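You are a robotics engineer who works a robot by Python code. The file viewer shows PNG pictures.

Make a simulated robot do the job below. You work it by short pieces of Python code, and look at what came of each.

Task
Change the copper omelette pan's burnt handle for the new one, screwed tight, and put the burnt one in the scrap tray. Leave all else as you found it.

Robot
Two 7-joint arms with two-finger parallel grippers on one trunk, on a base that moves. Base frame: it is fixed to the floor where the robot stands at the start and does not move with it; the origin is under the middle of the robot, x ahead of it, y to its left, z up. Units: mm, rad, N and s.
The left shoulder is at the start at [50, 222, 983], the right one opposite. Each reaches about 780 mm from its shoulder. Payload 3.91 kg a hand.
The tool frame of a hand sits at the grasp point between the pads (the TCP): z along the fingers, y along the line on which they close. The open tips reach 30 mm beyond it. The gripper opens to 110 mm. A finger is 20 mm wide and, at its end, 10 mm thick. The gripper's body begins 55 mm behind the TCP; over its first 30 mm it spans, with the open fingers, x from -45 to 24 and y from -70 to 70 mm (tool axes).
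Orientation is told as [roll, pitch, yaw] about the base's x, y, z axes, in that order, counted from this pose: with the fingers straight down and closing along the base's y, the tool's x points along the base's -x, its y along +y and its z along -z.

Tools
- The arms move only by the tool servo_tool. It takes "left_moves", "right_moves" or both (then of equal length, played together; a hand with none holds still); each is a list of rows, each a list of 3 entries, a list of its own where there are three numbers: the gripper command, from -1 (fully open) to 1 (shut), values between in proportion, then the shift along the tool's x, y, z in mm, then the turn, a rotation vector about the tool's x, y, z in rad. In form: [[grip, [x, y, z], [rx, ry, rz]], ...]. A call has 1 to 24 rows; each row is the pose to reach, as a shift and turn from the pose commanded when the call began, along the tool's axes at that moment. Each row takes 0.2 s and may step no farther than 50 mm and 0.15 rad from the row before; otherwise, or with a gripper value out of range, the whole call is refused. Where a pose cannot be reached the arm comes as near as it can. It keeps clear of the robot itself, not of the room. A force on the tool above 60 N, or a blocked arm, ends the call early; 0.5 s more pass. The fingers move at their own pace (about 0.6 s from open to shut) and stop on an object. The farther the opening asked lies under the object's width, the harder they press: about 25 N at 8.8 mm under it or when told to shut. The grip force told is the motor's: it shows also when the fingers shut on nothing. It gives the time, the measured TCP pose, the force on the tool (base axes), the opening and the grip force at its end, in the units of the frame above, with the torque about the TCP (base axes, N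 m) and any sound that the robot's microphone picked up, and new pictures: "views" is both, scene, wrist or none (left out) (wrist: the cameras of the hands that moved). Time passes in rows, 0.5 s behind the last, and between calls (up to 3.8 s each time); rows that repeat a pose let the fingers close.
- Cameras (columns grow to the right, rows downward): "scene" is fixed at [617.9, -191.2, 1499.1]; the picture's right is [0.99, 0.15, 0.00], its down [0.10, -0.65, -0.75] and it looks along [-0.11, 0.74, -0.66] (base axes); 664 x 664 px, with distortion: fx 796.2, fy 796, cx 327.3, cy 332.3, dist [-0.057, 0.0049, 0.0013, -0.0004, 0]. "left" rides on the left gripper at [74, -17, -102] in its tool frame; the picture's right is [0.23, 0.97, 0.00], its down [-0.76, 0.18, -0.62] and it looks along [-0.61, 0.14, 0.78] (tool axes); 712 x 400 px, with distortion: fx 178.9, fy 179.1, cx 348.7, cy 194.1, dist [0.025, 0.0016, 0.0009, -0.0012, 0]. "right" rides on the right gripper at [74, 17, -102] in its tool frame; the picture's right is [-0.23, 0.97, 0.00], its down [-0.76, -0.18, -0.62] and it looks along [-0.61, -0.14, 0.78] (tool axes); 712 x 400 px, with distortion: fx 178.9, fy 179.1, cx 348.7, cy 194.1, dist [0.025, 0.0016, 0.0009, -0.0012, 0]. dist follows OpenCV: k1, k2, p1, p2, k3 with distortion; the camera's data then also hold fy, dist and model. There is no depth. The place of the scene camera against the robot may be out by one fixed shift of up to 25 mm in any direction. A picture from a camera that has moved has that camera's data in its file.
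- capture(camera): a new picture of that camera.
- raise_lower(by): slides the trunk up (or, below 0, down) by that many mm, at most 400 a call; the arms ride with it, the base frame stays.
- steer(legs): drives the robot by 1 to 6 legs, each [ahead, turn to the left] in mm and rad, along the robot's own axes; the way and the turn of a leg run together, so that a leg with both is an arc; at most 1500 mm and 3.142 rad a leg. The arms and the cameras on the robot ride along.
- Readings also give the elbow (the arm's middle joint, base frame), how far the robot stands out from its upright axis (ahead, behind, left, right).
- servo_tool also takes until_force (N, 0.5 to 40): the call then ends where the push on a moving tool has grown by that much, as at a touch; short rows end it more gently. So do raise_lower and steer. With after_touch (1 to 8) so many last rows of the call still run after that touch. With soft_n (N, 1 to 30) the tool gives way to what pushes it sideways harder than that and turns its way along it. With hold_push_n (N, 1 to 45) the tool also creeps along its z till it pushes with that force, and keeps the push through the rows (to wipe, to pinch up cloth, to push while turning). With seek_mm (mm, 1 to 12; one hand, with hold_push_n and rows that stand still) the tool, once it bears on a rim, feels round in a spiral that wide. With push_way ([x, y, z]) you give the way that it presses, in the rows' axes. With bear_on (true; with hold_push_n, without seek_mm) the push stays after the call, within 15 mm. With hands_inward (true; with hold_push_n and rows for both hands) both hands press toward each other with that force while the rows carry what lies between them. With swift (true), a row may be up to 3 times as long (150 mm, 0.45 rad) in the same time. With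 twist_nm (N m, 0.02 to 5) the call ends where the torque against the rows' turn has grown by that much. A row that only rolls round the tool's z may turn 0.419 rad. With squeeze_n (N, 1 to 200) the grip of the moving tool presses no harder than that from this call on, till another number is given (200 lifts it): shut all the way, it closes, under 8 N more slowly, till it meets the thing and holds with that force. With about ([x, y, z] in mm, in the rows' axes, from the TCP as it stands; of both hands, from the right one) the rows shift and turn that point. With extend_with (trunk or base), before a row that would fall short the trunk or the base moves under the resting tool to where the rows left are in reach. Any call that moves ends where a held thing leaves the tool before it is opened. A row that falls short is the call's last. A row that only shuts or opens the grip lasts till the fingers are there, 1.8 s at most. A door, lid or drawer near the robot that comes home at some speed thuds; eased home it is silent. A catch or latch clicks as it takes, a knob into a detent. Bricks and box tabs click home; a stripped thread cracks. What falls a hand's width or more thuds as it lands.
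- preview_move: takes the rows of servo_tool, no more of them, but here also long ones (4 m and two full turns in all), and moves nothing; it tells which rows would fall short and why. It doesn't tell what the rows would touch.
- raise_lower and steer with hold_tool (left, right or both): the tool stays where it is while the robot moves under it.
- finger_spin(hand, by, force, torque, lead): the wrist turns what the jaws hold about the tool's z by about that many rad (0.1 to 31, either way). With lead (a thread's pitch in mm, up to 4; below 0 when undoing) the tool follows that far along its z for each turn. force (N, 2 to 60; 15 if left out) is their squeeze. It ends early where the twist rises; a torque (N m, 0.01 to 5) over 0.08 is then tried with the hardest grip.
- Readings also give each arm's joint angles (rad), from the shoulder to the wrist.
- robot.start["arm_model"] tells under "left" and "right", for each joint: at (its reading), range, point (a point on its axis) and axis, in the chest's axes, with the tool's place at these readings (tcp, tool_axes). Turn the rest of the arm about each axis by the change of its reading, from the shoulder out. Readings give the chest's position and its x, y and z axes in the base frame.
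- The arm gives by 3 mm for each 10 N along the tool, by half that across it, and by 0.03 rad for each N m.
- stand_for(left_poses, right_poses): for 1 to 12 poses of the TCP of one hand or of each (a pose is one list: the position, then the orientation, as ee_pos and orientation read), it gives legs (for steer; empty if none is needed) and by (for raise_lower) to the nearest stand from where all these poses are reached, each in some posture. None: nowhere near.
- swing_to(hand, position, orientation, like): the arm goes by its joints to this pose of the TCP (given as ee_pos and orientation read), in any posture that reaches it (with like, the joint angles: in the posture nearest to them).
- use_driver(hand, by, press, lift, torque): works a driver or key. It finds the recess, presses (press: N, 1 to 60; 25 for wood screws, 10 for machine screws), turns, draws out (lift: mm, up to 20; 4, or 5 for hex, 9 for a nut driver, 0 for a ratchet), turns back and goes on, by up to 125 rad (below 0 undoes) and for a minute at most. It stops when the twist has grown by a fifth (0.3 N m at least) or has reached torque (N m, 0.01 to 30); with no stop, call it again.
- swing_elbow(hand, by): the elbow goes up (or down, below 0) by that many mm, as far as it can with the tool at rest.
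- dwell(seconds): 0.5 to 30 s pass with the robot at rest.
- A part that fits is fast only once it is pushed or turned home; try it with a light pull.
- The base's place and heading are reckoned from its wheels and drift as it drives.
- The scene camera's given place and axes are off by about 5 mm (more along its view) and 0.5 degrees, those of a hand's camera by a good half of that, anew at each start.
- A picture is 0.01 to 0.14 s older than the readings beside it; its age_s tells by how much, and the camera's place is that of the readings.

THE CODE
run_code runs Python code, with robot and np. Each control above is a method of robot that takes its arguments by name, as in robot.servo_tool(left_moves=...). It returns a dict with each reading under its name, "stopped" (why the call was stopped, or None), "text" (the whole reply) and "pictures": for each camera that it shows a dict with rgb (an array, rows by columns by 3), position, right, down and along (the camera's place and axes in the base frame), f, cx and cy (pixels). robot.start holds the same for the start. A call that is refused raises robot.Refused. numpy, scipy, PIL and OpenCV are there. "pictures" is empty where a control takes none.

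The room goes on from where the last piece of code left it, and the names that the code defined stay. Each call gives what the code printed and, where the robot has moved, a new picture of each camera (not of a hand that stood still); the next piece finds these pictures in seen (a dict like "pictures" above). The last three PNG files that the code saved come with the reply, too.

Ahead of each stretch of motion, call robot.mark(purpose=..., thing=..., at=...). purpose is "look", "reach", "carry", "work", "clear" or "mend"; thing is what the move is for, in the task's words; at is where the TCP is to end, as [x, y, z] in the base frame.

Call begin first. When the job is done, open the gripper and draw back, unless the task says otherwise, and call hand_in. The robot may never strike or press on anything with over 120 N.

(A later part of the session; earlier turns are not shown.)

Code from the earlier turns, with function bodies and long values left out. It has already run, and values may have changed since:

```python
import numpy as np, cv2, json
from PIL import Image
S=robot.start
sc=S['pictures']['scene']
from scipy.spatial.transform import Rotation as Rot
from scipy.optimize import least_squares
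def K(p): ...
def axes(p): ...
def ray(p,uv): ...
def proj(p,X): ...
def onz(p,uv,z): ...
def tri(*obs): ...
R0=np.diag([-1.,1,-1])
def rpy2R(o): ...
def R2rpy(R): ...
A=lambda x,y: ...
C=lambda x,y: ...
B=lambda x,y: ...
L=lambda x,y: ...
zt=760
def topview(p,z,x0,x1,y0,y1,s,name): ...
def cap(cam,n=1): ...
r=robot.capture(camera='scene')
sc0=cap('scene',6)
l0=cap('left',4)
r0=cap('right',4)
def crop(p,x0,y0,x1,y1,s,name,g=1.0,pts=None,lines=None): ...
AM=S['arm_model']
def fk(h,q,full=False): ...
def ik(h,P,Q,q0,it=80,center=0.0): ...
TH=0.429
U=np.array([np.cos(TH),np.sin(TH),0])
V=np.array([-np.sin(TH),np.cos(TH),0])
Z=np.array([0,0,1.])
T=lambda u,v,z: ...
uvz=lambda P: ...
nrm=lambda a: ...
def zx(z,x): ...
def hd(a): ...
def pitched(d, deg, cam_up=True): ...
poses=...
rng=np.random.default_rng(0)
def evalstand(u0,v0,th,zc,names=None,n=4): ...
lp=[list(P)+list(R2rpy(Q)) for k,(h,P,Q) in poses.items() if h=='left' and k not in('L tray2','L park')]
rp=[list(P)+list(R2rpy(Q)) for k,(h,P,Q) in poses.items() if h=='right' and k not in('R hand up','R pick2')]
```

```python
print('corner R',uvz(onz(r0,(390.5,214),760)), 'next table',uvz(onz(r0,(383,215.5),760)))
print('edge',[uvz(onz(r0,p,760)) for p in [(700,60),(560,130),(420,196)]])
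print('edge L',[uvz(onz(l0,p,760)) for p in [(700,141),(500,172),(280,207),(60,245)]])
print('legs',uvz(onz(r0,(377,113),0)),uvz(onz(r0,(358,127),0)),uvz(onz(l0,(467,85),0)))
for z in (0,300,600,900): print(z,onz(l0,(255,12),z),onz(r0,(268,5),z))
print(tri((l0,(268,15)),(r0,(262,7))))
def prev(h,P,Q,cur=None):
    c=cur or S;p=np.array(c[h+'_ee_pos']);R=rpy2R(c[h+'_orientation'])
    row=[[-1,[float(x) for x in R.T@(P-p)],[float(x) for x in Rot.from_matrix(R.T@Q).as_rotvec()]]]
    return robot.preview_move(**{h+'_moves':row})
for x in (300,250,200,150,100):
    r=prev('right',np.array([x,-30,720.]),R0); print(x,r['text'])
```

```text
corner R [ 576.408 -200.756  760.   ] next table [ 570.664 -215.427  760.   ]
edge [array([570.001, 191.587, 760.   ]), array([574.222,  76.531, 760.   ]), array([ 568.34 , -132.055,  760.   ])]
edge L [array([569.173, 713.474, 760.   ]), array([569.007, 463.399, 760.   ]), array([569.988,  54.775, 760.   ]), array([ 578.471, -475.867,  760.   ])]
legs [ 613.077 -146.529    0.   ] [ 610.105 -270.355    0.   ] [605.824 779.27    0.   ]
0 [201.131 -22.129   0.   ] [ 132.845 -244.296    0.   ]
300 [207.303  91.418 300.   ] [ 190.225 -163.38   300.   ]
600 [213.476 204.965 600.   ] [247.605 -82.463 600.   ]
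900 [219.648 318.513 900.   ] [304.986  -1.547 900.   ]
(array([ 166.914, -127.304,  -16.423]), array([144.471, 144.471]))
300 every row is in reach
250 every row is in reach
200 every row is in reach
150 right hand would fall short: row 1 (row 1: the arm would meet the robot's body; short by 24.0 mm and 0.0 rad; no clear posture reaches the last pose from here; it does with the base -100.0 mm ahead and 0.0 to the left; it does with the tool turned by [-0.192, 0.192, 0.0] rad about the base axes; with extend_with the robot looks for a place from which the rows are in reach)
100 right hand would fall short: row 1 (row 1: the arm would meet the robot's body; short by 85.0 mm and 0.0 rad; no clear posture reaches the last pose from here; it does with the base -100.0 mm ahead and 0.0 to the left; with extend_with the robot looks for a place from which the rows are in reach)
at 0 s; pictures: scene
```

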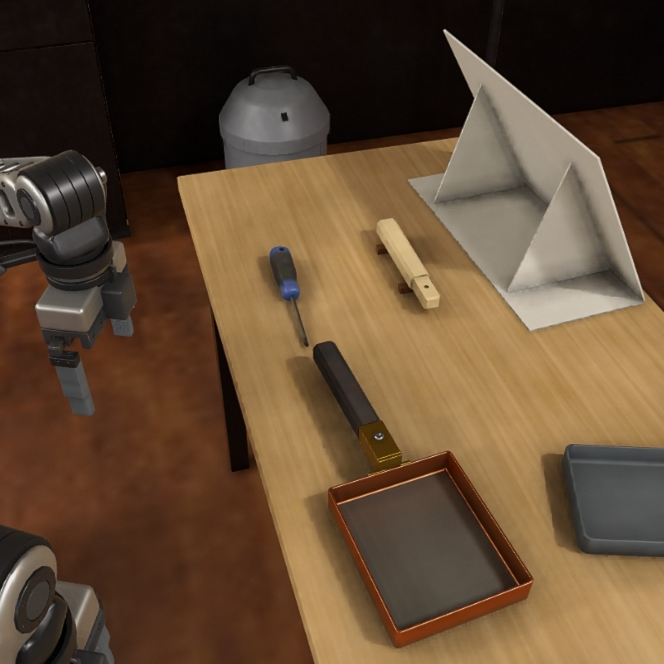

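```python
poses={
 'L pick':('left',T(682,465,793),pitched(-V,90)),
 'L hand':('left',T(690,220,965),zx(hd(TH-1.3),-Z)),
 'L hand2':('left',T(720,250,965),zx(hd(TH-0.8),-Z)),
 'R hand':('right',T(690,220,1020),pitched(-U,90)),
 'R drive':('right',T(705,129,990),pitched(-U,90)),
 'R brace':('right',T(740,-85,825),pitched(-U,90)),
 'R screw':('right',T(705,129,843),pitched(-U,90)),
 'R park':('right',T(596,-150,777),pitched(U,4)),
 'R park2':('right',T(596,-150,777),pitched(U,4,False)),
 'L burnt':('left',T(693,270,812),pitched(-V,35)),
 'L burnt2':('left',T(688,340,812),pitched(-V,35)),
 'L tray':('left',np.array([865,410,795.]),pitched(hd(0.1),35)),
 'L new':('left',T(870,548,800),pitched(-V,35)),
}
import time
for st in [(370,140,TH-0.1,1050),(370,170,TH-0.2,1050),(390,150,TH,1050)]:
    print(st);evalstand(*st,n=5)
```

```text
(370, 140, 0.32899999999999996, 1050)
L pick     err 0 0.00 margin 0.20 q [-0.51  1.35  0.34  2.31  1.3  -1.57  2.32] elbow [458. 648. 989.]
L hand     err 7 0.02 margin 0.02 q [-0.17  0.5   0.16  2.49  1.71 -1.   -0.7 ] elbow [432. 504. 791.]
L hand2    err 89 0.21 margin 0.02 q [-0.38  0.33  0.2   2.49  1.1  -0.82 -0.42] elbow [366. 464. 783.]
R hand     err 0 0.00 margin 0.32 q [ 2.1  -0.09 -1.55  1.52  2.1  -1.57  1.51] elbow [ 655.  -66. 1199.]
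R drive    err 0 0.00 margin 0.53 q [ 2.1   0.21 -1.67  1.79 -1.06  1.48 -1.71] elbow [ 648. -154. 1197.]
R brace    err 0 0.00 margin 0.49 q [ 1.6   0.88 -1.72  2.02 -1.61  1.44 -2.1 ] elbow [ 580. -322. 1052.]
R screw    err 0 0.00 margin 0.60 q [ 1.68  0.2  -1.73  1.89  1.63 -1.41  1.58] elbow [ 686. -156. 1078.]
R park     err 0 0.00 margin 0.18 q [-0.3   1.35 -1.19  2.33  1.59  1.34  2.17] elbow [ 352. -370.  970.]
R park2    err 0 0.00 margin 0.18 q [ 0.56  1.34 -2.11  2.33  1.66  1.53 -0.96] elbow [ 405. -374.  972.]
L burnt    err 0 0.00 margin 0.27 q [ 0.16  1.31 -0.56  2.24 -1.2   0.78 -1.07] elbow [501. 636. 967.]
L burnt2   err 0 0.00 margin 0.35 q [-0.48  1.17  0.21  2.16 -1.14  1.1  -1.26] elbow [435. 633. 940.]
L tray     err 0 0.00 margin 0.49 q [ 1.21  0.09 -1.56  1.29  0.31 -1.03 -1.82] elbow [721. 335. 946.]
L new      err 0 0.00 margin 0.34 q [ 1.2   1.06 -1.52  0.63 -0.57  1.67 -2.02] elbow [618. 590. 992.]
(370, 170, 0.22899999999999998, 1050)
L pick     err 0 0.00 margin 0.10 q [ 0.53  1.77 -0.93  2.42 -1.75  1.19 -0.63] elbow [ 510.  669. 1093.]
L hand     err 40 0.10 margin 0.02 q [-0.26  0.43  0.21  2.49  1.59 -0.99 -0.65] elbow [439. 513. 785.]
L hand2    err 135 0.30 margin 0.02 q [-0.56  0.35  0.19  2.49  0.94 -0.68 -0.36] elbow [354. 507. 804.]
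R hand     err 0 0.00 margin 0.31 q [ 2.1  -0.09 -1.54  1.53  2.1  -1.57  1.43] elbow [ 633.  -63. 1200.]
R drive    err 0 0.00 margin 0.53 q [ 2.09  0.2  -1.67  1.77 -1.07  1.48 -1.81] elbow [ 619. -146. 1196.]
R brace    err 0 0.00 margin 0.57 q [ 1.61  0.81 -1.73  1.92 -1.59  1.43 -2.23] elbow [ 550. -299. 1055.]
R screw    err 0 0.00 margin 0.58 q [ 1.73  0.18 -1.78  1.87 -1.47  1.36 -1.68] elbow [ 656. -149. 1092.]
R park     err 0 0.00 margin 0.22 q [ 0.87  1.38 -2.31  2.29 -1.45 -1.38 -0.86] elbow [ 363. -350.  994.]
R park2    err 0 0.00 margin 0.22 q [ 0.16  1.42 -1.54  2.29 -1.5  -1.25  2.27] elbow [ 328. -346.  988.]
L burnt    err 0 0.00 margin 0.18 q [-0.97  1.8   0.34  2.33  2.45 -0.31  1.69] elbow [ 591.  646. 1077.]
L burnt2   err 0 0.00 margin 0.25 q [-0.55  0.89  0.39  2.27 -1.34  1.26 -1.12] elbow [432. 624. 885.]
L tray     err 0 0.00 margin 0.52 q [ 1.32  0.12 -1.72  1.3   0.38 -1.05 -1.65] elbow [749. 337. 974.]
L new      err 0 0.00 margin 0.49 q [ 1.08  1.3  -1.44  0.94 -0.53  1.51 -1.96] elbow [ 606.  636. 1006.]
(390, 150, 0.429, 1050)
L pick     err 0 0.00 margin 0.18 q [-0.57  1.93  0.15  2.33  1.49 -1.04  2.49] elbow [ 516.  649. 1131.]
L hand     err 9 0.02 margin 0.02 q [-0.07  0.55 -0.05  2.49  1.64 -0.93 -0.66] elbow [441. 527. 795.]
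L hand2    err 84 0.21 margin 0.02 q [-0.3   0.09  0.06  2.49 -2.12  1.04  2.61] elbow [372. 401. 761.]
R hand     err 0 0.00 margin 0.46 q [ 2.14  0.06 -1.57  1.7  -1.    1.53 -1.51] elbow [ 691.  -69. 1211.]
R drive    err 0 0.00 margin 0.53 q [ 2.12  0.36 -1.66  1.97 -1.06  1.48 -1.58] elbow [ 684. -158. 1198.]
R brace    err 0 0.00 margin 0.32 q [ 1.52  1.11 -1.64  2.2  -1.66  1.49 -2.05] elbow [ 590. -330. 1040.]
R screw    err 0 0.00 margin 0.44 q [ 1.74  0.34 -1.79  2.07 -1.51  1.35 -1.43] elbow [ 724. -153. 1094.]
R park     err 0 0.00 margin 0.20 q [-0.14  1.41 -1.56  2.31 -1.62 -1.61 -0.9 ] elbow [ 431. -363.  984.]
R park2    err 0 0.00 margin 0.20 q [-0.42  1.4  -1.26  2.31  1.51  1.56 -0.9 ] elbow [ 418. -363.  985.]
L burnt    err 0 0.00 margin 0.26 q [ 0.32  1.14 -0.68  2.25  1.78 -0.89  2.19] elbow [497. 638. 927.]
L burnt2   err 0 0.00 margin 0.33 q [ 0.25  1.43 -0.68  2.18 -0.96  0.83 -1.35] elbow [ 468.  665. 1001.]
L tray     err 0 0.00 margin 0.34 q [ 1.17 -0.06 -1.54  1.22  0.28 -1.03 -1.88] elbow [713. 333. 935.]
L new      err 0 0.00 margin 0.26 q [ 0.95  0.93 -0.83  0.74  2.09 -1.75  1.3 ] elbow [603. 601. 951.]
at 0 s; pictures: none, as the robot has not moved
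```

```python
def endpose(legs,s):
    x,y,t=s
    for d,a in legs:
        c=d*np.sinc(a/2/np.pi);x+=c*np.cos(t+a/2);y+=c*np.sin(t+a/2);t+=a
    return np.array([x,y,t])
goal=np.r_[T(368,148,0)[:2],TH-0.11]
s0=S['robot x, y, heading']
f=lambda p:(endpose([[60,p[0]],[p[1],0],[90,p[2]]],s0)-goal)*[1,1,300]
p=least_squares(f,[0.9,250,-0.55]).x
legs=[[60,float(p[0])],[float(p[1]),0],[90,float(p[2])]];print(goal,legs)
cur={}
def upd(r,show=True):
    global cur
    cur={**cur,**{k:v for k,v in r.items() if k!='pictures'}}
    if show: print(r['text'])
    return r
fl=lambda a:[float(x) for x in a]
robot.mark(purpose='reach',thing='screwdriver',at=fl(T(682,465,900)))
upd(robot.raise_lower(by=70),False)
r=upd(robot.steer(legs=legs))
```

```text
[273.09  287.662   0.319] [[60, 0.949008198439935], [251.992768328333, 0], [90, -0.6300081984399349]]
t: 7.5
left_ee_pos: [412.0, 747.4, 997.8]
left_orientation: [0.001, 0.0, 0.338]
left_wrist_force: [-0.5, 0.3, 0.4]
left_torque: [-0.01, 0.0, 0.04]
left_finger_gap: 109.9
left_gripper_force: 0.0
left_joint angles: [-0.101, 1.607, 0.588, 2.112, 1.869, -1.962, 0.613]
left_elbow: [150.9, 802.7, 1074.4]
right_ee_pos: [635.3, 436.4, 994.2]
right_orientation: [-0.001, 0.0, 0.34]
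right_wrist_force: [-0.5, 0.6, 0.2]
right_torque: [0.0, -0.03, -0.01]
right_finger_gap: 110.0
right_gripper_force: 0.1
right_joint angles: [1.637, 0.148, -1.213, 1.557, -1.506, 1.937, -1.71]
right_elbow: [667.7, 168.1, 1080.0]
trunk travel left (down, up): [-294.0, 188.0]
robot x, y, heading: [259.0, 285.8, 0.337]
stands out: [448.0, 293.0, 581.0, 310.0]
chest position: [258.8, 289.2, 1053.5]
chest axes: [[0.9434, 0.3316, 0.0003], [-0.3316, 0.9434, -0.0002], [-0.0003, 0.0001, 1.0]]
at 7 s; pictures: scene, right, left
```

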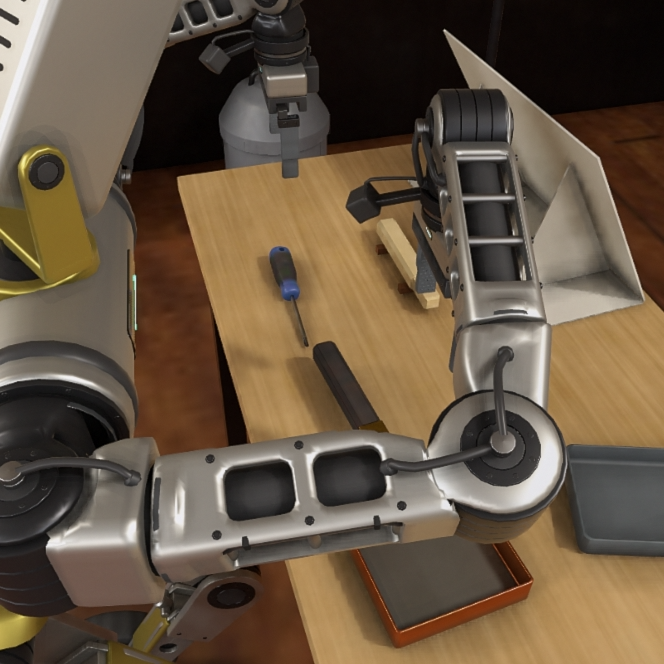

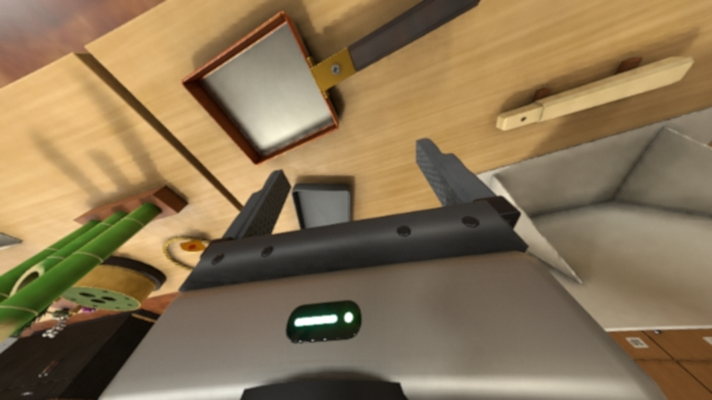

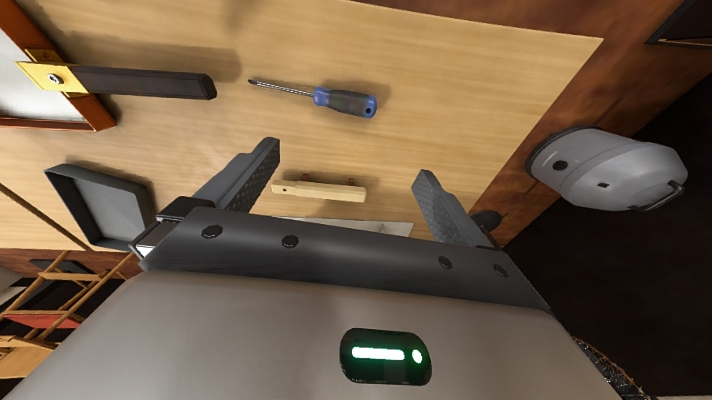

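```python
def pose(h,c=None):
    c=c or cur; return np.array(c[h+'_ee_pos'],float),rpy2R(c[h+'_orientation'])
SH={}
def shot(name,cams=('scene','left','right'),n=4):
    d={c:cap(c,n) for c in cams}; d['L']=pose('left'); d['R']=pose('right'); d['gap']=(cur['left_finger_gap'],cur['right_finger_gap']); SH[name]=d; return d
s1=shot('s1')
crop(s1['left'],0,20,230,150,6,'a.png',0.8)
crop(s1['left'],235,60,395,215,7,'b.png',0.8)
crop(s1['left'],30,150,180,265,7,'c.png',0.7)
```

```text
at 7 s; pictures: a.png, b.png, c.png
```

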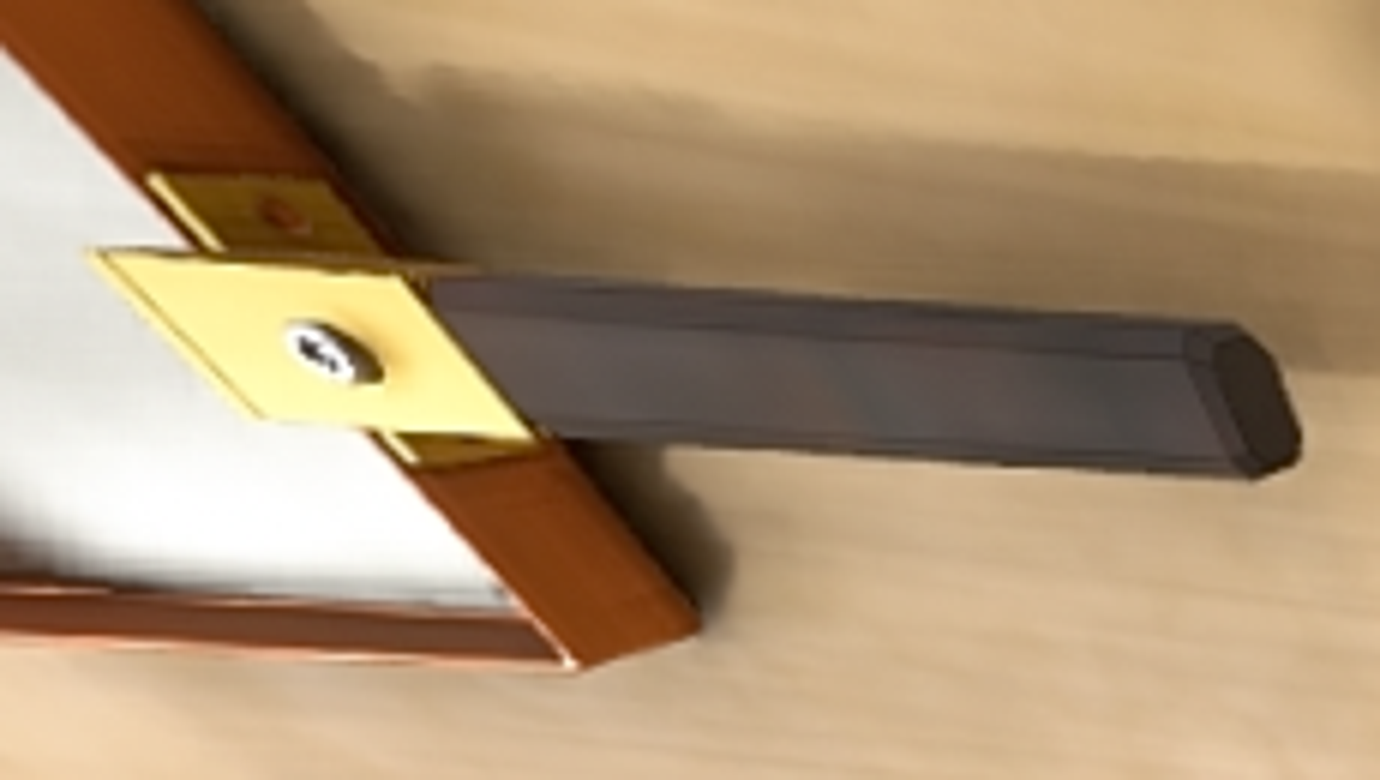

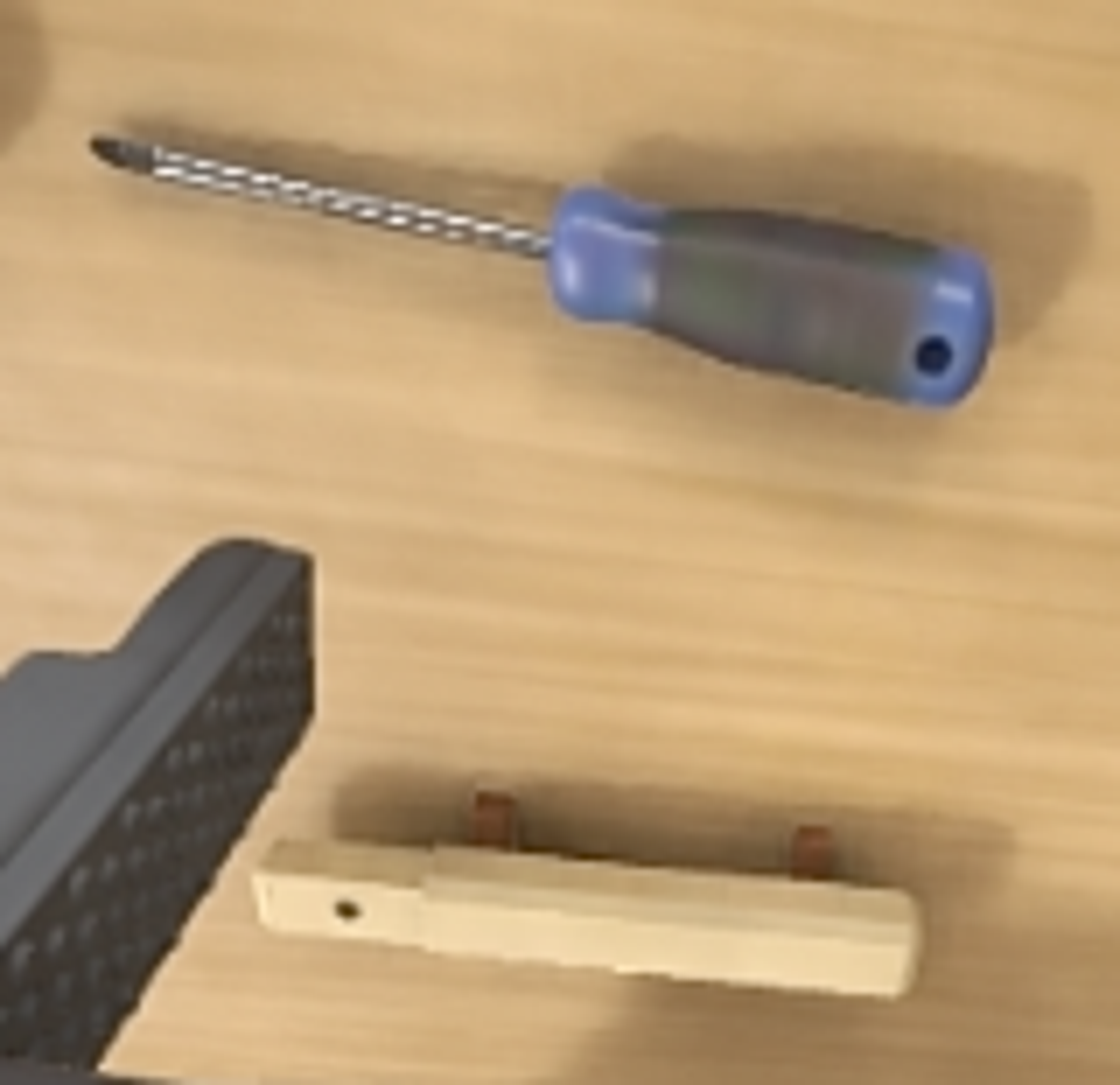

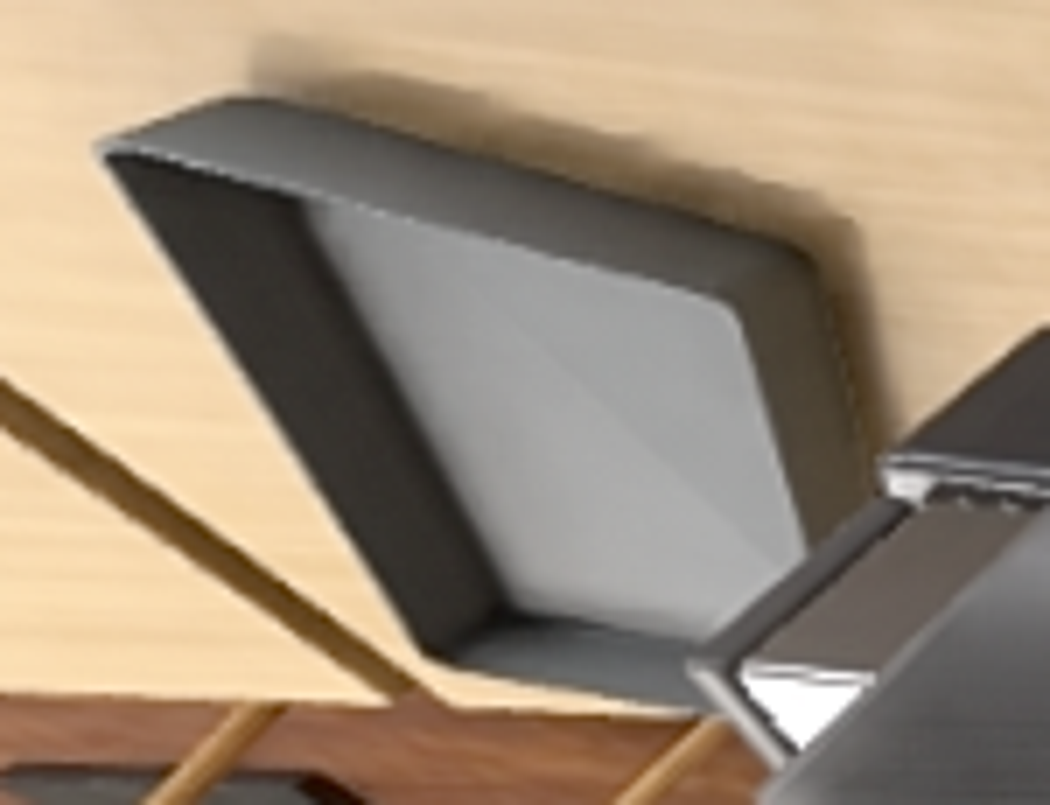

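```python
crop(s1['right'],170,0,380,175,6,'a.png',0.8)
crop(s1['right'],485,40,705,140,6,'b.png',0.8)
crop(s1['right'],230,125,480,240,5,'c.png',0.7)
```

```text
at 7 s; pictures: a.png, b.png, c.png
```

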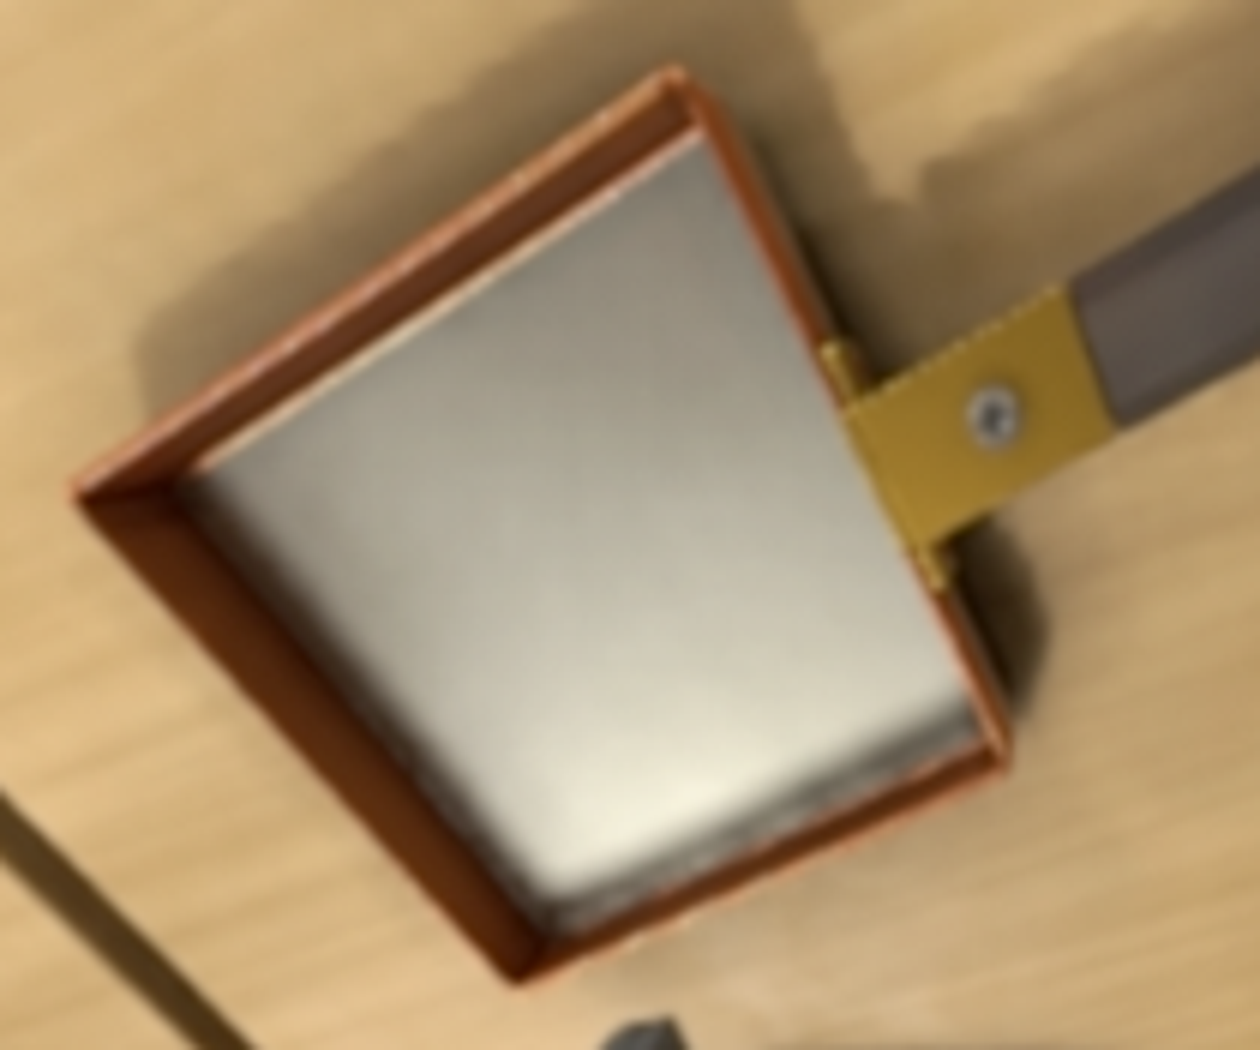

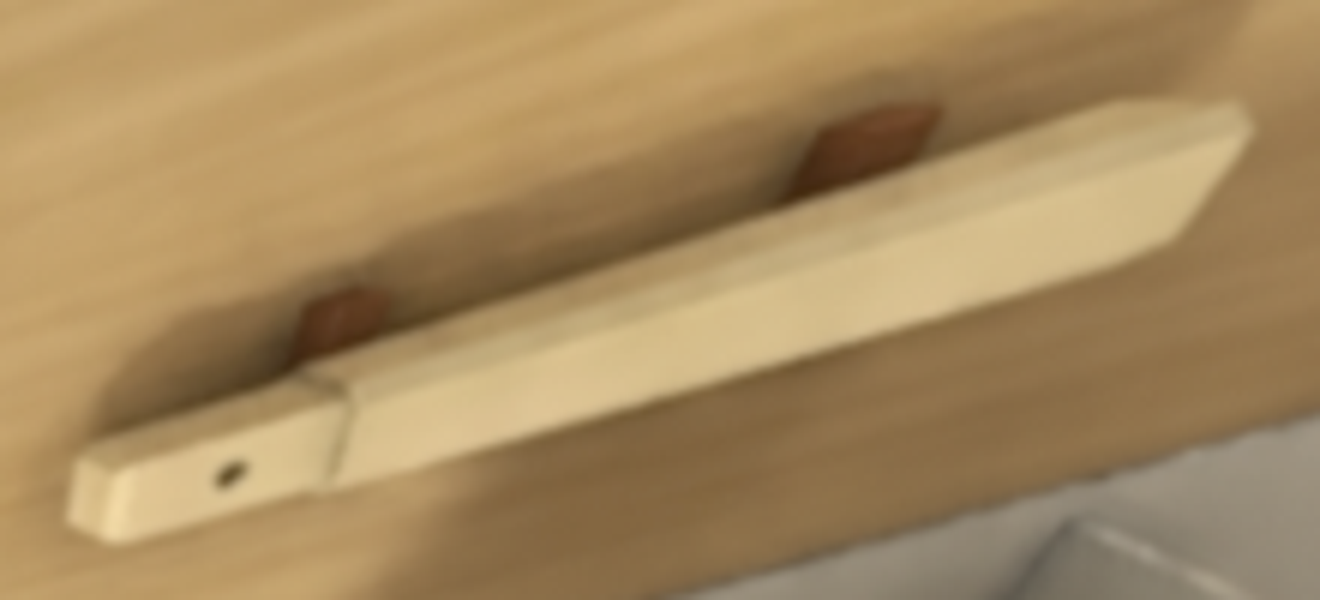

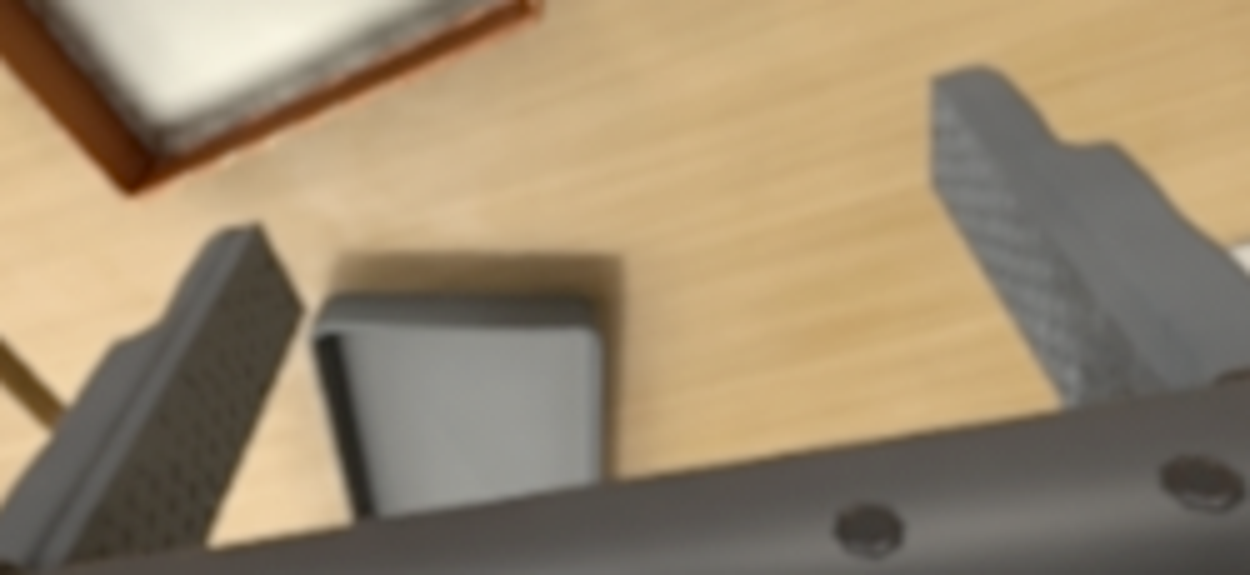

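```python
def tool2w(PR,x): return PR[0]+np.atleast_2d(x)@PR[1].T
tips=lambda g:np.array([[10,-g/2,30],[-10,-g/2,30],[10,g/2,30],[-10,g/2,30]])
print(proj(s1['left'],tool2w(s1['L'],tips(110))),proj(s1['right'],tool2w(s1['R'],tips(110))))
a=crop(s1['left'],400,155,460,215,10,None,0.8);b=crop(s1['left'],240,125,300,185,10,None,0.8)
Image.fromarray(np.hstack([a,b])).save('a.png')
a=crop(s1['scene'],260,120,320,190,10,None,0.7);b=crop(s1['scene'],395,230,455,300,10,None,0.7)
Image.fromarray(np.hstack([a,b])).save('b.png')
crop(sc0,320,440,545,655,5,'c.png',0.8)
print(proj(s1['scene'],tool2w(s1['L'],tips(130))),proj(s1['scene'],tool2w(s1['R'],tips(130))))
```

```text
[[280.263 138.878]
 [280.541 161.863]
 [413.813 167.334]
 [404.059 185.977]] [[281.612 172.686]
 [291.645 190.875]
 [414.118 144.081]
 [414.3   166.515]]
[[279.922 186.133]
 [295.275 184.62 ]
 [266.834 139.264]
 [280.879 137.993]] [[444.81  372.61 ]
 [464.576 369.887]
 [409.178 290.84 ]
 [426.898 288.715]]
at 7 s; pictures: a.png, b.png, c.png
```

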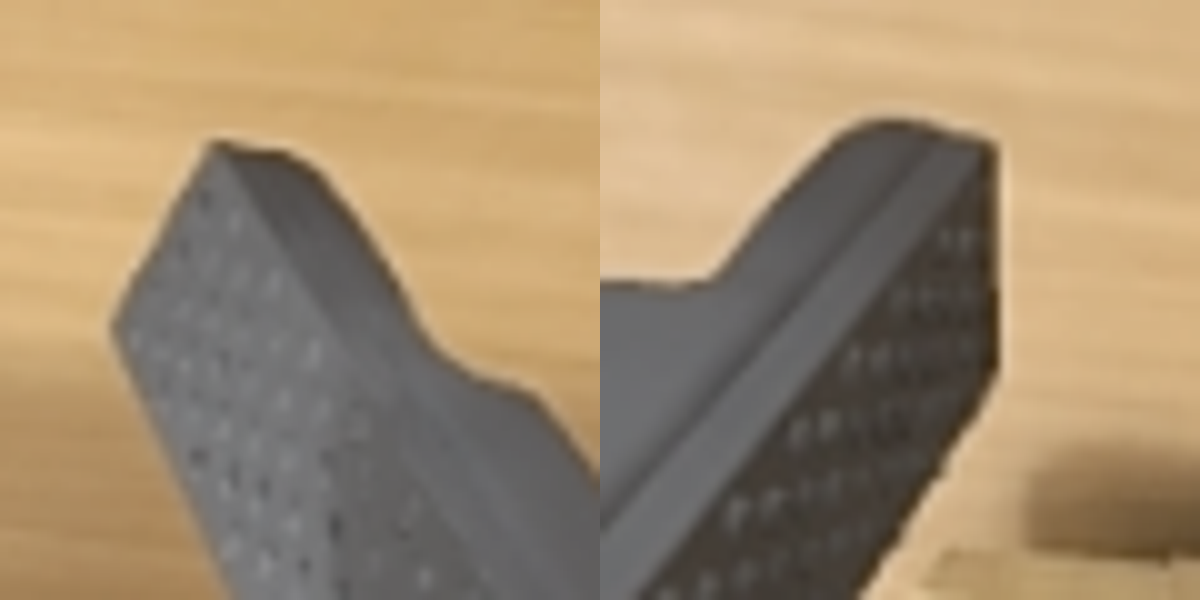

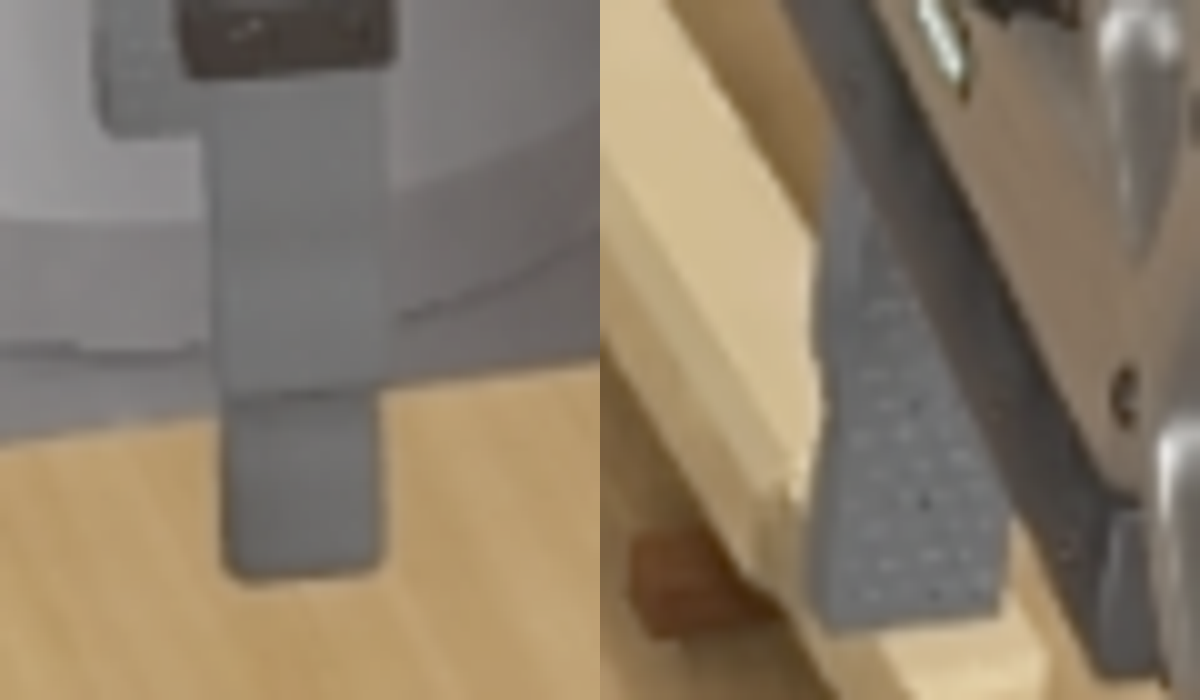

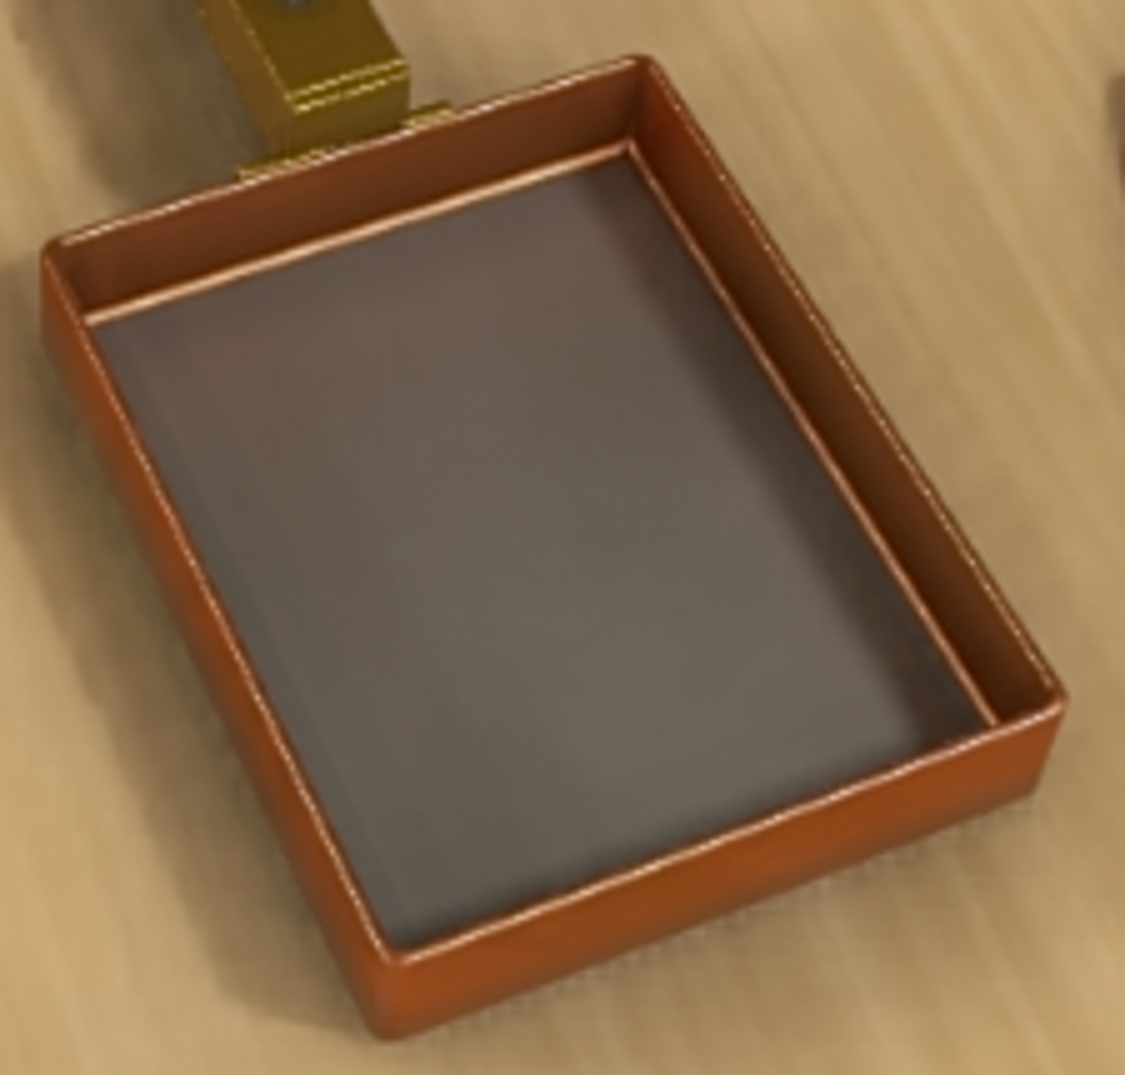

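```python
SH['s0']={'scene':sc0,'left':l0,'right':r0,'L':pose('left',S),'R':pose('right',S)}
for k in SH:
    for h,H in (('left','L'),('right','R')):
        p,R=SH[k][H];c=SH[k][h];print(k,h,R.T@(c['position']-p),(R.T@axes(c)).T.ravel())
print(s1['scene']['position'],s1['scene']['along'])
def px(x0,y0,s): return lambda x,y:(x0+x/s-.5,y0+y/s-.5)
La,Lb,Lc=px(0,20,6),px(235,60,7),px(30,150,7)
Ra,Rb_,Rc=px(170,0,6),px(485,40,6),px(230,125,5)
Sa,Sb,Sc,Sd=px(350,405,12),px(365,210,9),px(255,238,9),px(320,440,5)
OBS=[] # shot, cam, point, uv, sigma
def ob(s,c,n,uv,sg=0.5): OBS.append((s,c,n,np.array(uv,float),sg))
for n,uv in dict(screw=Sa(348,368),sFL=Sa(348,692),sFR=Sa(622,592),sBL=Sa(110,268),sBR=Sa(381,184),nhole=Sb(553,690),dhole=Sc(240,101),dtip=Sc(468,978),dfront=Sc(337,520),
   rNL=Sd(47,247),rNR=Sd(647,56),rFR=Sd(1066,700),rFL=Sd(392,962),tcorner=(177.5,177),nsL=Sb(440,598),nsR=Sb(563,575)).items(): ob('s0','scene',n,uv)
for n,uv in dict(screw=La(318,349),sFL=La(84,249),sFR=La(255,418),sBL=La(402,275),sBR=La(537,440),nhole=Lb(348,909),dhole=Lb(933,355),dtip=Lb(91,143),dfront=Lb(556,246),rNR=La(576,668),tcorner=(603,38.5),nsL=Lb(420,893),nsR=Lb(428,948)).items(): ob('s1','left',n,uv)
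for n,uv in dict(screw=Ra(992,417),sFL=Ra(840,412),sFR=Ra(912,552),sBL=Ra(1062,283),sBR=Ra(1118,432),nhole=Rb_(231,473),rNL=Ra(676,66),rNR=Ra(1008,765),rFR=Ra(515,984),rFL=Ra(72,490),nsL=Rb_(358,402),nsR=Rb_(328,490)).items(): ob('s1','right',n,uv)
for n,uv in dict(screw=C(840,360),sFL=C(665,385),sFR=C(665,433),sBL=C(966,282),sBR=C(958,336),rNL=C(572,236),rNR=C(608,495)).items(): ob('s0','right',n,uv,0.7)
ob('s0','left','dhole',L(663,336),0.7)
TOB=[] # shot, cam, hand, tool point, uv, sigma
def tob(s,c,H,x,uv,sg=0.4): TOB.append((s,c,H,np.array(x,float),np.array(uv,float),sg))
a1,a2=px(400,155,10),px(240,125,10)
for x,uv in zip(tips(110),[a2(398,145),a2(399,372),a1(213,141),a1(111,326)]): tob('s1','left','L',x,uv)
for x,uv in zip(tips(110),[Rc(259,222),Rc(305,309),Rc(932,77),Rc(933,183)]): tob('s1','right','R',x,uv)
b1,b2=px(260,120,10),px(395,230,10)
tob('s1','scene','L',[0,-63,29],b1(305,578),0.7);tob('s1','scene','L',[10,55,30],b1(104,138),0.8);tob('s1','scene','R',[0,55,30],b2(312,625),0.7)
tob('s0','scene','L',[0,55,30],px(20,270,6)(618,394),0.8)
def corrcam(p,c,d):
    q=dict(p);A_=axes(p)
    if c=='scene': q['position']=p['position']+d[:3];A_=Rot.from_rotvec(d[3:6]).as_matrix()@A_
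    else: q['position']=p['position']+A_@d[:3];A_=A_@Rot.from_rotvec(d[3:6]).as_matrix()
    q['right'],q['down'],q['along']=A_.T;return q
def odo(o):
    R=Rot.from_euler('z',o[2]).as_matrix();return R,np.array([o[0],o[1],0])
CAL={'scene':np.zeros(6),'left':np.zeros(6),'right':np.zeros(6),'odo':np.zeros(3)}
def cam(s,c,cal=None):
    cal=cal or CAL;q=corrcam(SH[s][c],c,cal[c])
    if s=='s0' and c!='scene':
        R,t=odo(cal['odo']);q['position']=R@q['position']+t
        for k in('right','down','along'): q[k]=R@q[k]
    return q
PT={}
def bundle(extra=None,verbose=True):
    names=sorted({o[2] for o in OBS})
    X0=[PT[n] if n in PT else tri(*[(cam(s,c),uv) for s,c,m,uv,_ in OBS if m==n])[0] for n in names]
    def unpack(x): return {'scene':x[:6],'left':x[6:12],'right':x[12:18],'odo':x[18:21]},dict(zip(names,x[21:].reshape(-1,3)))
    def res(x):
        cal,P=unpack(x);cs={};r=[]
        for s,c,n,uv,sg in OBS:
            if (s,c) not in cs: cs[s,c]=cam(s,c,cal)
            r+=list((proj(cs[s,c],P[n])-uv)/sg)
        for s,c,H,xx,uv,sg in TOB:
            if (s,c) not in cs: cs[s,c]=cam(s,c,cal)
            w=tool2w(SH[s][H],xx)[0]
            if s=='s0': R,t=odo(cal['odo']);w=R@w+t
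            r+=list((proj(cs[s,c],w)-uv)/sg)
        r+=list(x[:3]/20)+list(x[3:6]/.02)+list(x[6:9]/3)+list(x[9:12]/.005)+list(x[12:15]/3)+list(x[15:18]/.005)+list(x[18:20]/20)+[x[20]/.03]
        if extra: r+=list(extra(P))
        return np.array(r)
    x0=np.r_[CAL['scene'],CAL['left'],CAL['right'],CAL['odo'],np.ravel(X0)]
    s=least_squares(res,x0,loss='soft_l1',x_scale=np.r_[[1,1,1,.002,.002,.002]*3,1,1,.002,np.ones(3*len(names))])
    cal,P=unpack(s.x);CAL.update(cal);PT.update(P);r=res(s.x)
    if verbose:
        print(CAL);print('rms',np.sqrt(np.mean(r**2)))
        for i,o in enumerate(OBS+TOB):
            if np.abs(r[2*i:2*i+2]).max()>1.8: print('  big',o[:4] if i>=len(OBS) else o[:3],r[2*i:2*i+2]*o[-1])
        for n in names: print(n,P[n],uvz(P[n]))
def ex(P):
    z=np.mean([P[n][2] for n in('rNL','rNR','rFR','rFL')])
    return [(P[n][2]-z)/.5 for n in('rNL','rNR','rFR','rFL')]
bundle(ex)
```

```text
s1 left [  72.784  -16.077 -103.116] [ 0.224  0.975  0.    -0.762  0.175 -0.623 -0.608  0.139  0.782]
s1 right [  75.465   18.956 -101.119] [-0.231  0.973 -0.001 -0.762 -0.182 -0.622 -0.605 -0.142  0.783]
s0 left [  72.284  -16.273 -100.884] [ 0.226  0.974  0.001 -0.761  0.177 -0.624 -0.608  0.141  0.782]
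s0 right [  74.583   17.381 -103.365] [-0.229  0.973  0.002 -0.761 -0.178 -0.624 -0.607 -0.144  0.782]
[ 617.9 -191.2 1499.1] [-0.113  0.744 -0.658]
{'scene': array([-3.101, 20.018,  2.22 , -0.022, -0.002,  0.004]), 'left': array([-2.373, -1.882,  8.219,  0.001, -0.001,  0.002]), 'right': array([-0.117,  3.17 ,  1.849,  0.   , -0.001, -0.004]), 'odo': array([-7.8  ,  2.925,  0.002])}
rms 0.8514101937346094
  big ('s1', 'right', 'rFR') [0.    1.788]
  big ('s1', 'left', 'L', array([-10., -55.,  30.])) [0.392 1.033]
  big ('s1', 'right', 'R', array([-10., -55.,  30.])) [0.918 0.837]
  big ('s1', 'right', 'R', array([-10.,  55.,  30.])) [-0.412  1.519]
  big ('s1', 'scene', 'L', array([  0., -63.,  29.])) [-0.356 -1.394]
dfront [429.104 690.774 769.023] [677.555 449.686 769.023]
dhole [398.382 772.771 788.247] [683.725 537.032 788.247]
dtip [467.209 595.889 762.721] [672.739 347.549 762.721]
nhole [617.945 714.561 790.532] [859.178 392.768 790.532]
nsL [598.754 730.379 793.695] [848.305 415.135 793.695]
nsR [618.507 740.245 792.741] [870.372 415.89  792.741]
rFL [625.172 194.826 789.58 ] [649.561 -82.877 789.58 ]
rFR [752.563 268.85  790.022] [796.199 -68.55  790.022]
rNL [535.604 347.214 790.669] [631.496  92.959 790.669]
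rNR [662.626 421.023 790.119] [777.709 107.244 790.119]
sBL [558.424 426.053 807.42 ] [685.043 155.162 807.42 ]
sBR [582.365 440.71  807.186] [712.911 158.533 807.186]
sFL [585.669 379.594 807.103] [690.493 101.58  807.103]
sFR [609.967 394.433 806.874] [718.762 104.967 806.874]
screw [582.023 412.925 810.976] [701.042 133.408 810.976]
tcorner [ 160.52  1006.332  751.005] [564.57  848.371 751.005]
at 7 s; pictures: none, as the robot has not moved
```

```python
from scipy.interpolate import PchipInterpolator
from scipy.spatial.transform import Slerp
CMD={h:pose(h) for h in('left','right')};GR={'left':-1.,'right':-1.}
g_of=lambda gap:float(np.clip(1-gap/55,-1,1))
def path(h,wps,v=40,w=0.13,n=None,ease=True,start=None):
    P0,Q0=start or CMD[h];Ps=[P0];Qs=[Q0];Gs=[GR[h]]
    for wp in wps:
        Ps.append(np.array(wp[0],float));Qs.append(Qs[-1] if len(wp)<2 or wp[1] is None else wp[1]);Gs.append(Gs[-1] if len(wp)<3 or wp[2] is None else wp[2])
    c=[0]
    for i in range(len(wps)):
        vv=wps[i][3] if len(wps[i])>3 else v
        c.append(c[-1]+max(np.linalg.norm(Ps[i+1]-Ps[i])/vv,np.linalg.norm(Rot.from_matrix(Qs[i].T@Qs[i+1]).as_rotvec())/w,0.3))
    c=np.array(c);N=n or int(np.ceil(c[-1]+(1.2 if ease else 0)))
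    wt=np.ones(N)
    if ease and N>2: wt[0]=.55;wt[-1]=.4
    s=np.clip(np.cumsum(wt)/wt.sum()*c[-1],0,c[-1])
    P=PchipInterpolator(c,np.array(Ps))(s);Q=Slerp(c,Rot.from_matrix(Qs))(s).as_matrix();G=np.interp(s,c,Gs)
    return [(P[i],Q[i],float(G[i])) for i in range(N)]
def rows(h,pp):
    P0,Q0=CMD[h];return [[float(g),fl(Q0.T@(P-P0)),fl(Rot.from_matrix(Q0.T@Q).as_rotvec())] for P,Q,g in pp]
def brief(r,hs=('left','right')):
    print('t',r.get('t'),'stopped',r['stopped'])
    for h in hs:
        p,R=pose(h);print(h,'uvz',uvz(p),'err',p-CMD[h][0],Rot.from_matrix(R@CMD[h][1].T).as_rotvec(),'F(uvz)',uvz(np.array(cur[h+'_wrist_force'])),'Tq',uvz(np.array(cur[h+'_torque'])),'gap',cur[h+'_finger_gap'],cur[h+'_gripper_force'],'\n   q',cur[h+'_joint angles'],'elbow',np.round(uvz(np.array(cur[h+'_elbow']))))
    known=('t:','left_','right_','trunk tr','robot x','stands','chest')
    for l in r['text'].split('\n'):
        if not l.startswith(known): print('  >>',l)
def run(left=None,right=None,pv=False,**kw):
    pp={h:p for h,p in(('left',left),('right',right)) if p}
    N=max(len(p) for p in pp.values())
    for h in pp: pp[h]=pp[h]+[pp[h][-1]]*(N-len(pp[h]))
    if pv: return print(N,robot.preview_move(**{h+'_moves':rows(h,p) for h,p in pp.items()})['text'])
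    r=upd(robot.servo_tool(**{h+'_moves':rows(h,p) for h,p in pp.items()},**kw),False)
    for h,p in pp.items():
        GR[h]=p[-1][2];CMD[h]=(p[-1][0],p[-1][1])
    brief(r,pp.keys())
    if r['stopped']:
        for h in pp: CMD[h]=pose(h)
    return r
def hold(h,g=None,n=1): return [(CMD[h][0],CMD[h][1],GR[h] if g is None else g)]*n
dax=nrm(PT['dfront']-PT['dtip']);dh=nrm(dax*[1,1,0])
Pg=PT['dfront']+dax*33;Qg=pitched(dh,90)
print(uvz(Pg),Qg)
pp=path('left',[(Pg*[1,1,0]+Z*845,Qg,g_of(62))])
run(left=pp,pv=True)
robot.mark(purpose='reach',thing='screwdriver',at=fl(Pg*[1,1,0]+Z*789))
run(left=pp)
s2=shot('s2')
crop(s2['left'],230,40,470,260,4,'a.png',0.8)
```

```text
[679.107 482.587 771.054] [[-0.373  0.928 -0.   ]
 [ 0.928  0.373  0.   ]
 [ 0.     0.    -1.   ]]
13 every row is in reach
t 10.7 stopped None
left uvz [678.988 482.159 844.1  ] err [ 0.07  -0.439 -0.9  ] [ 0.001  0.005 -0.003] F(uvz) [ 0.057 -0.356  0.6  ] Tq [ 0.041 -0.008  0.06 ] gap 62.2 0.0 
   q [-0.29, 1.384, 0.304, 2.295, 1.442, -1.7, -0.867] elbow [ 456.  663. 1001.]
  >> left joints allow a turn about the tool's z of: [2.094, -3.84]
at 11 s; pictures: scene, left, a.png
```

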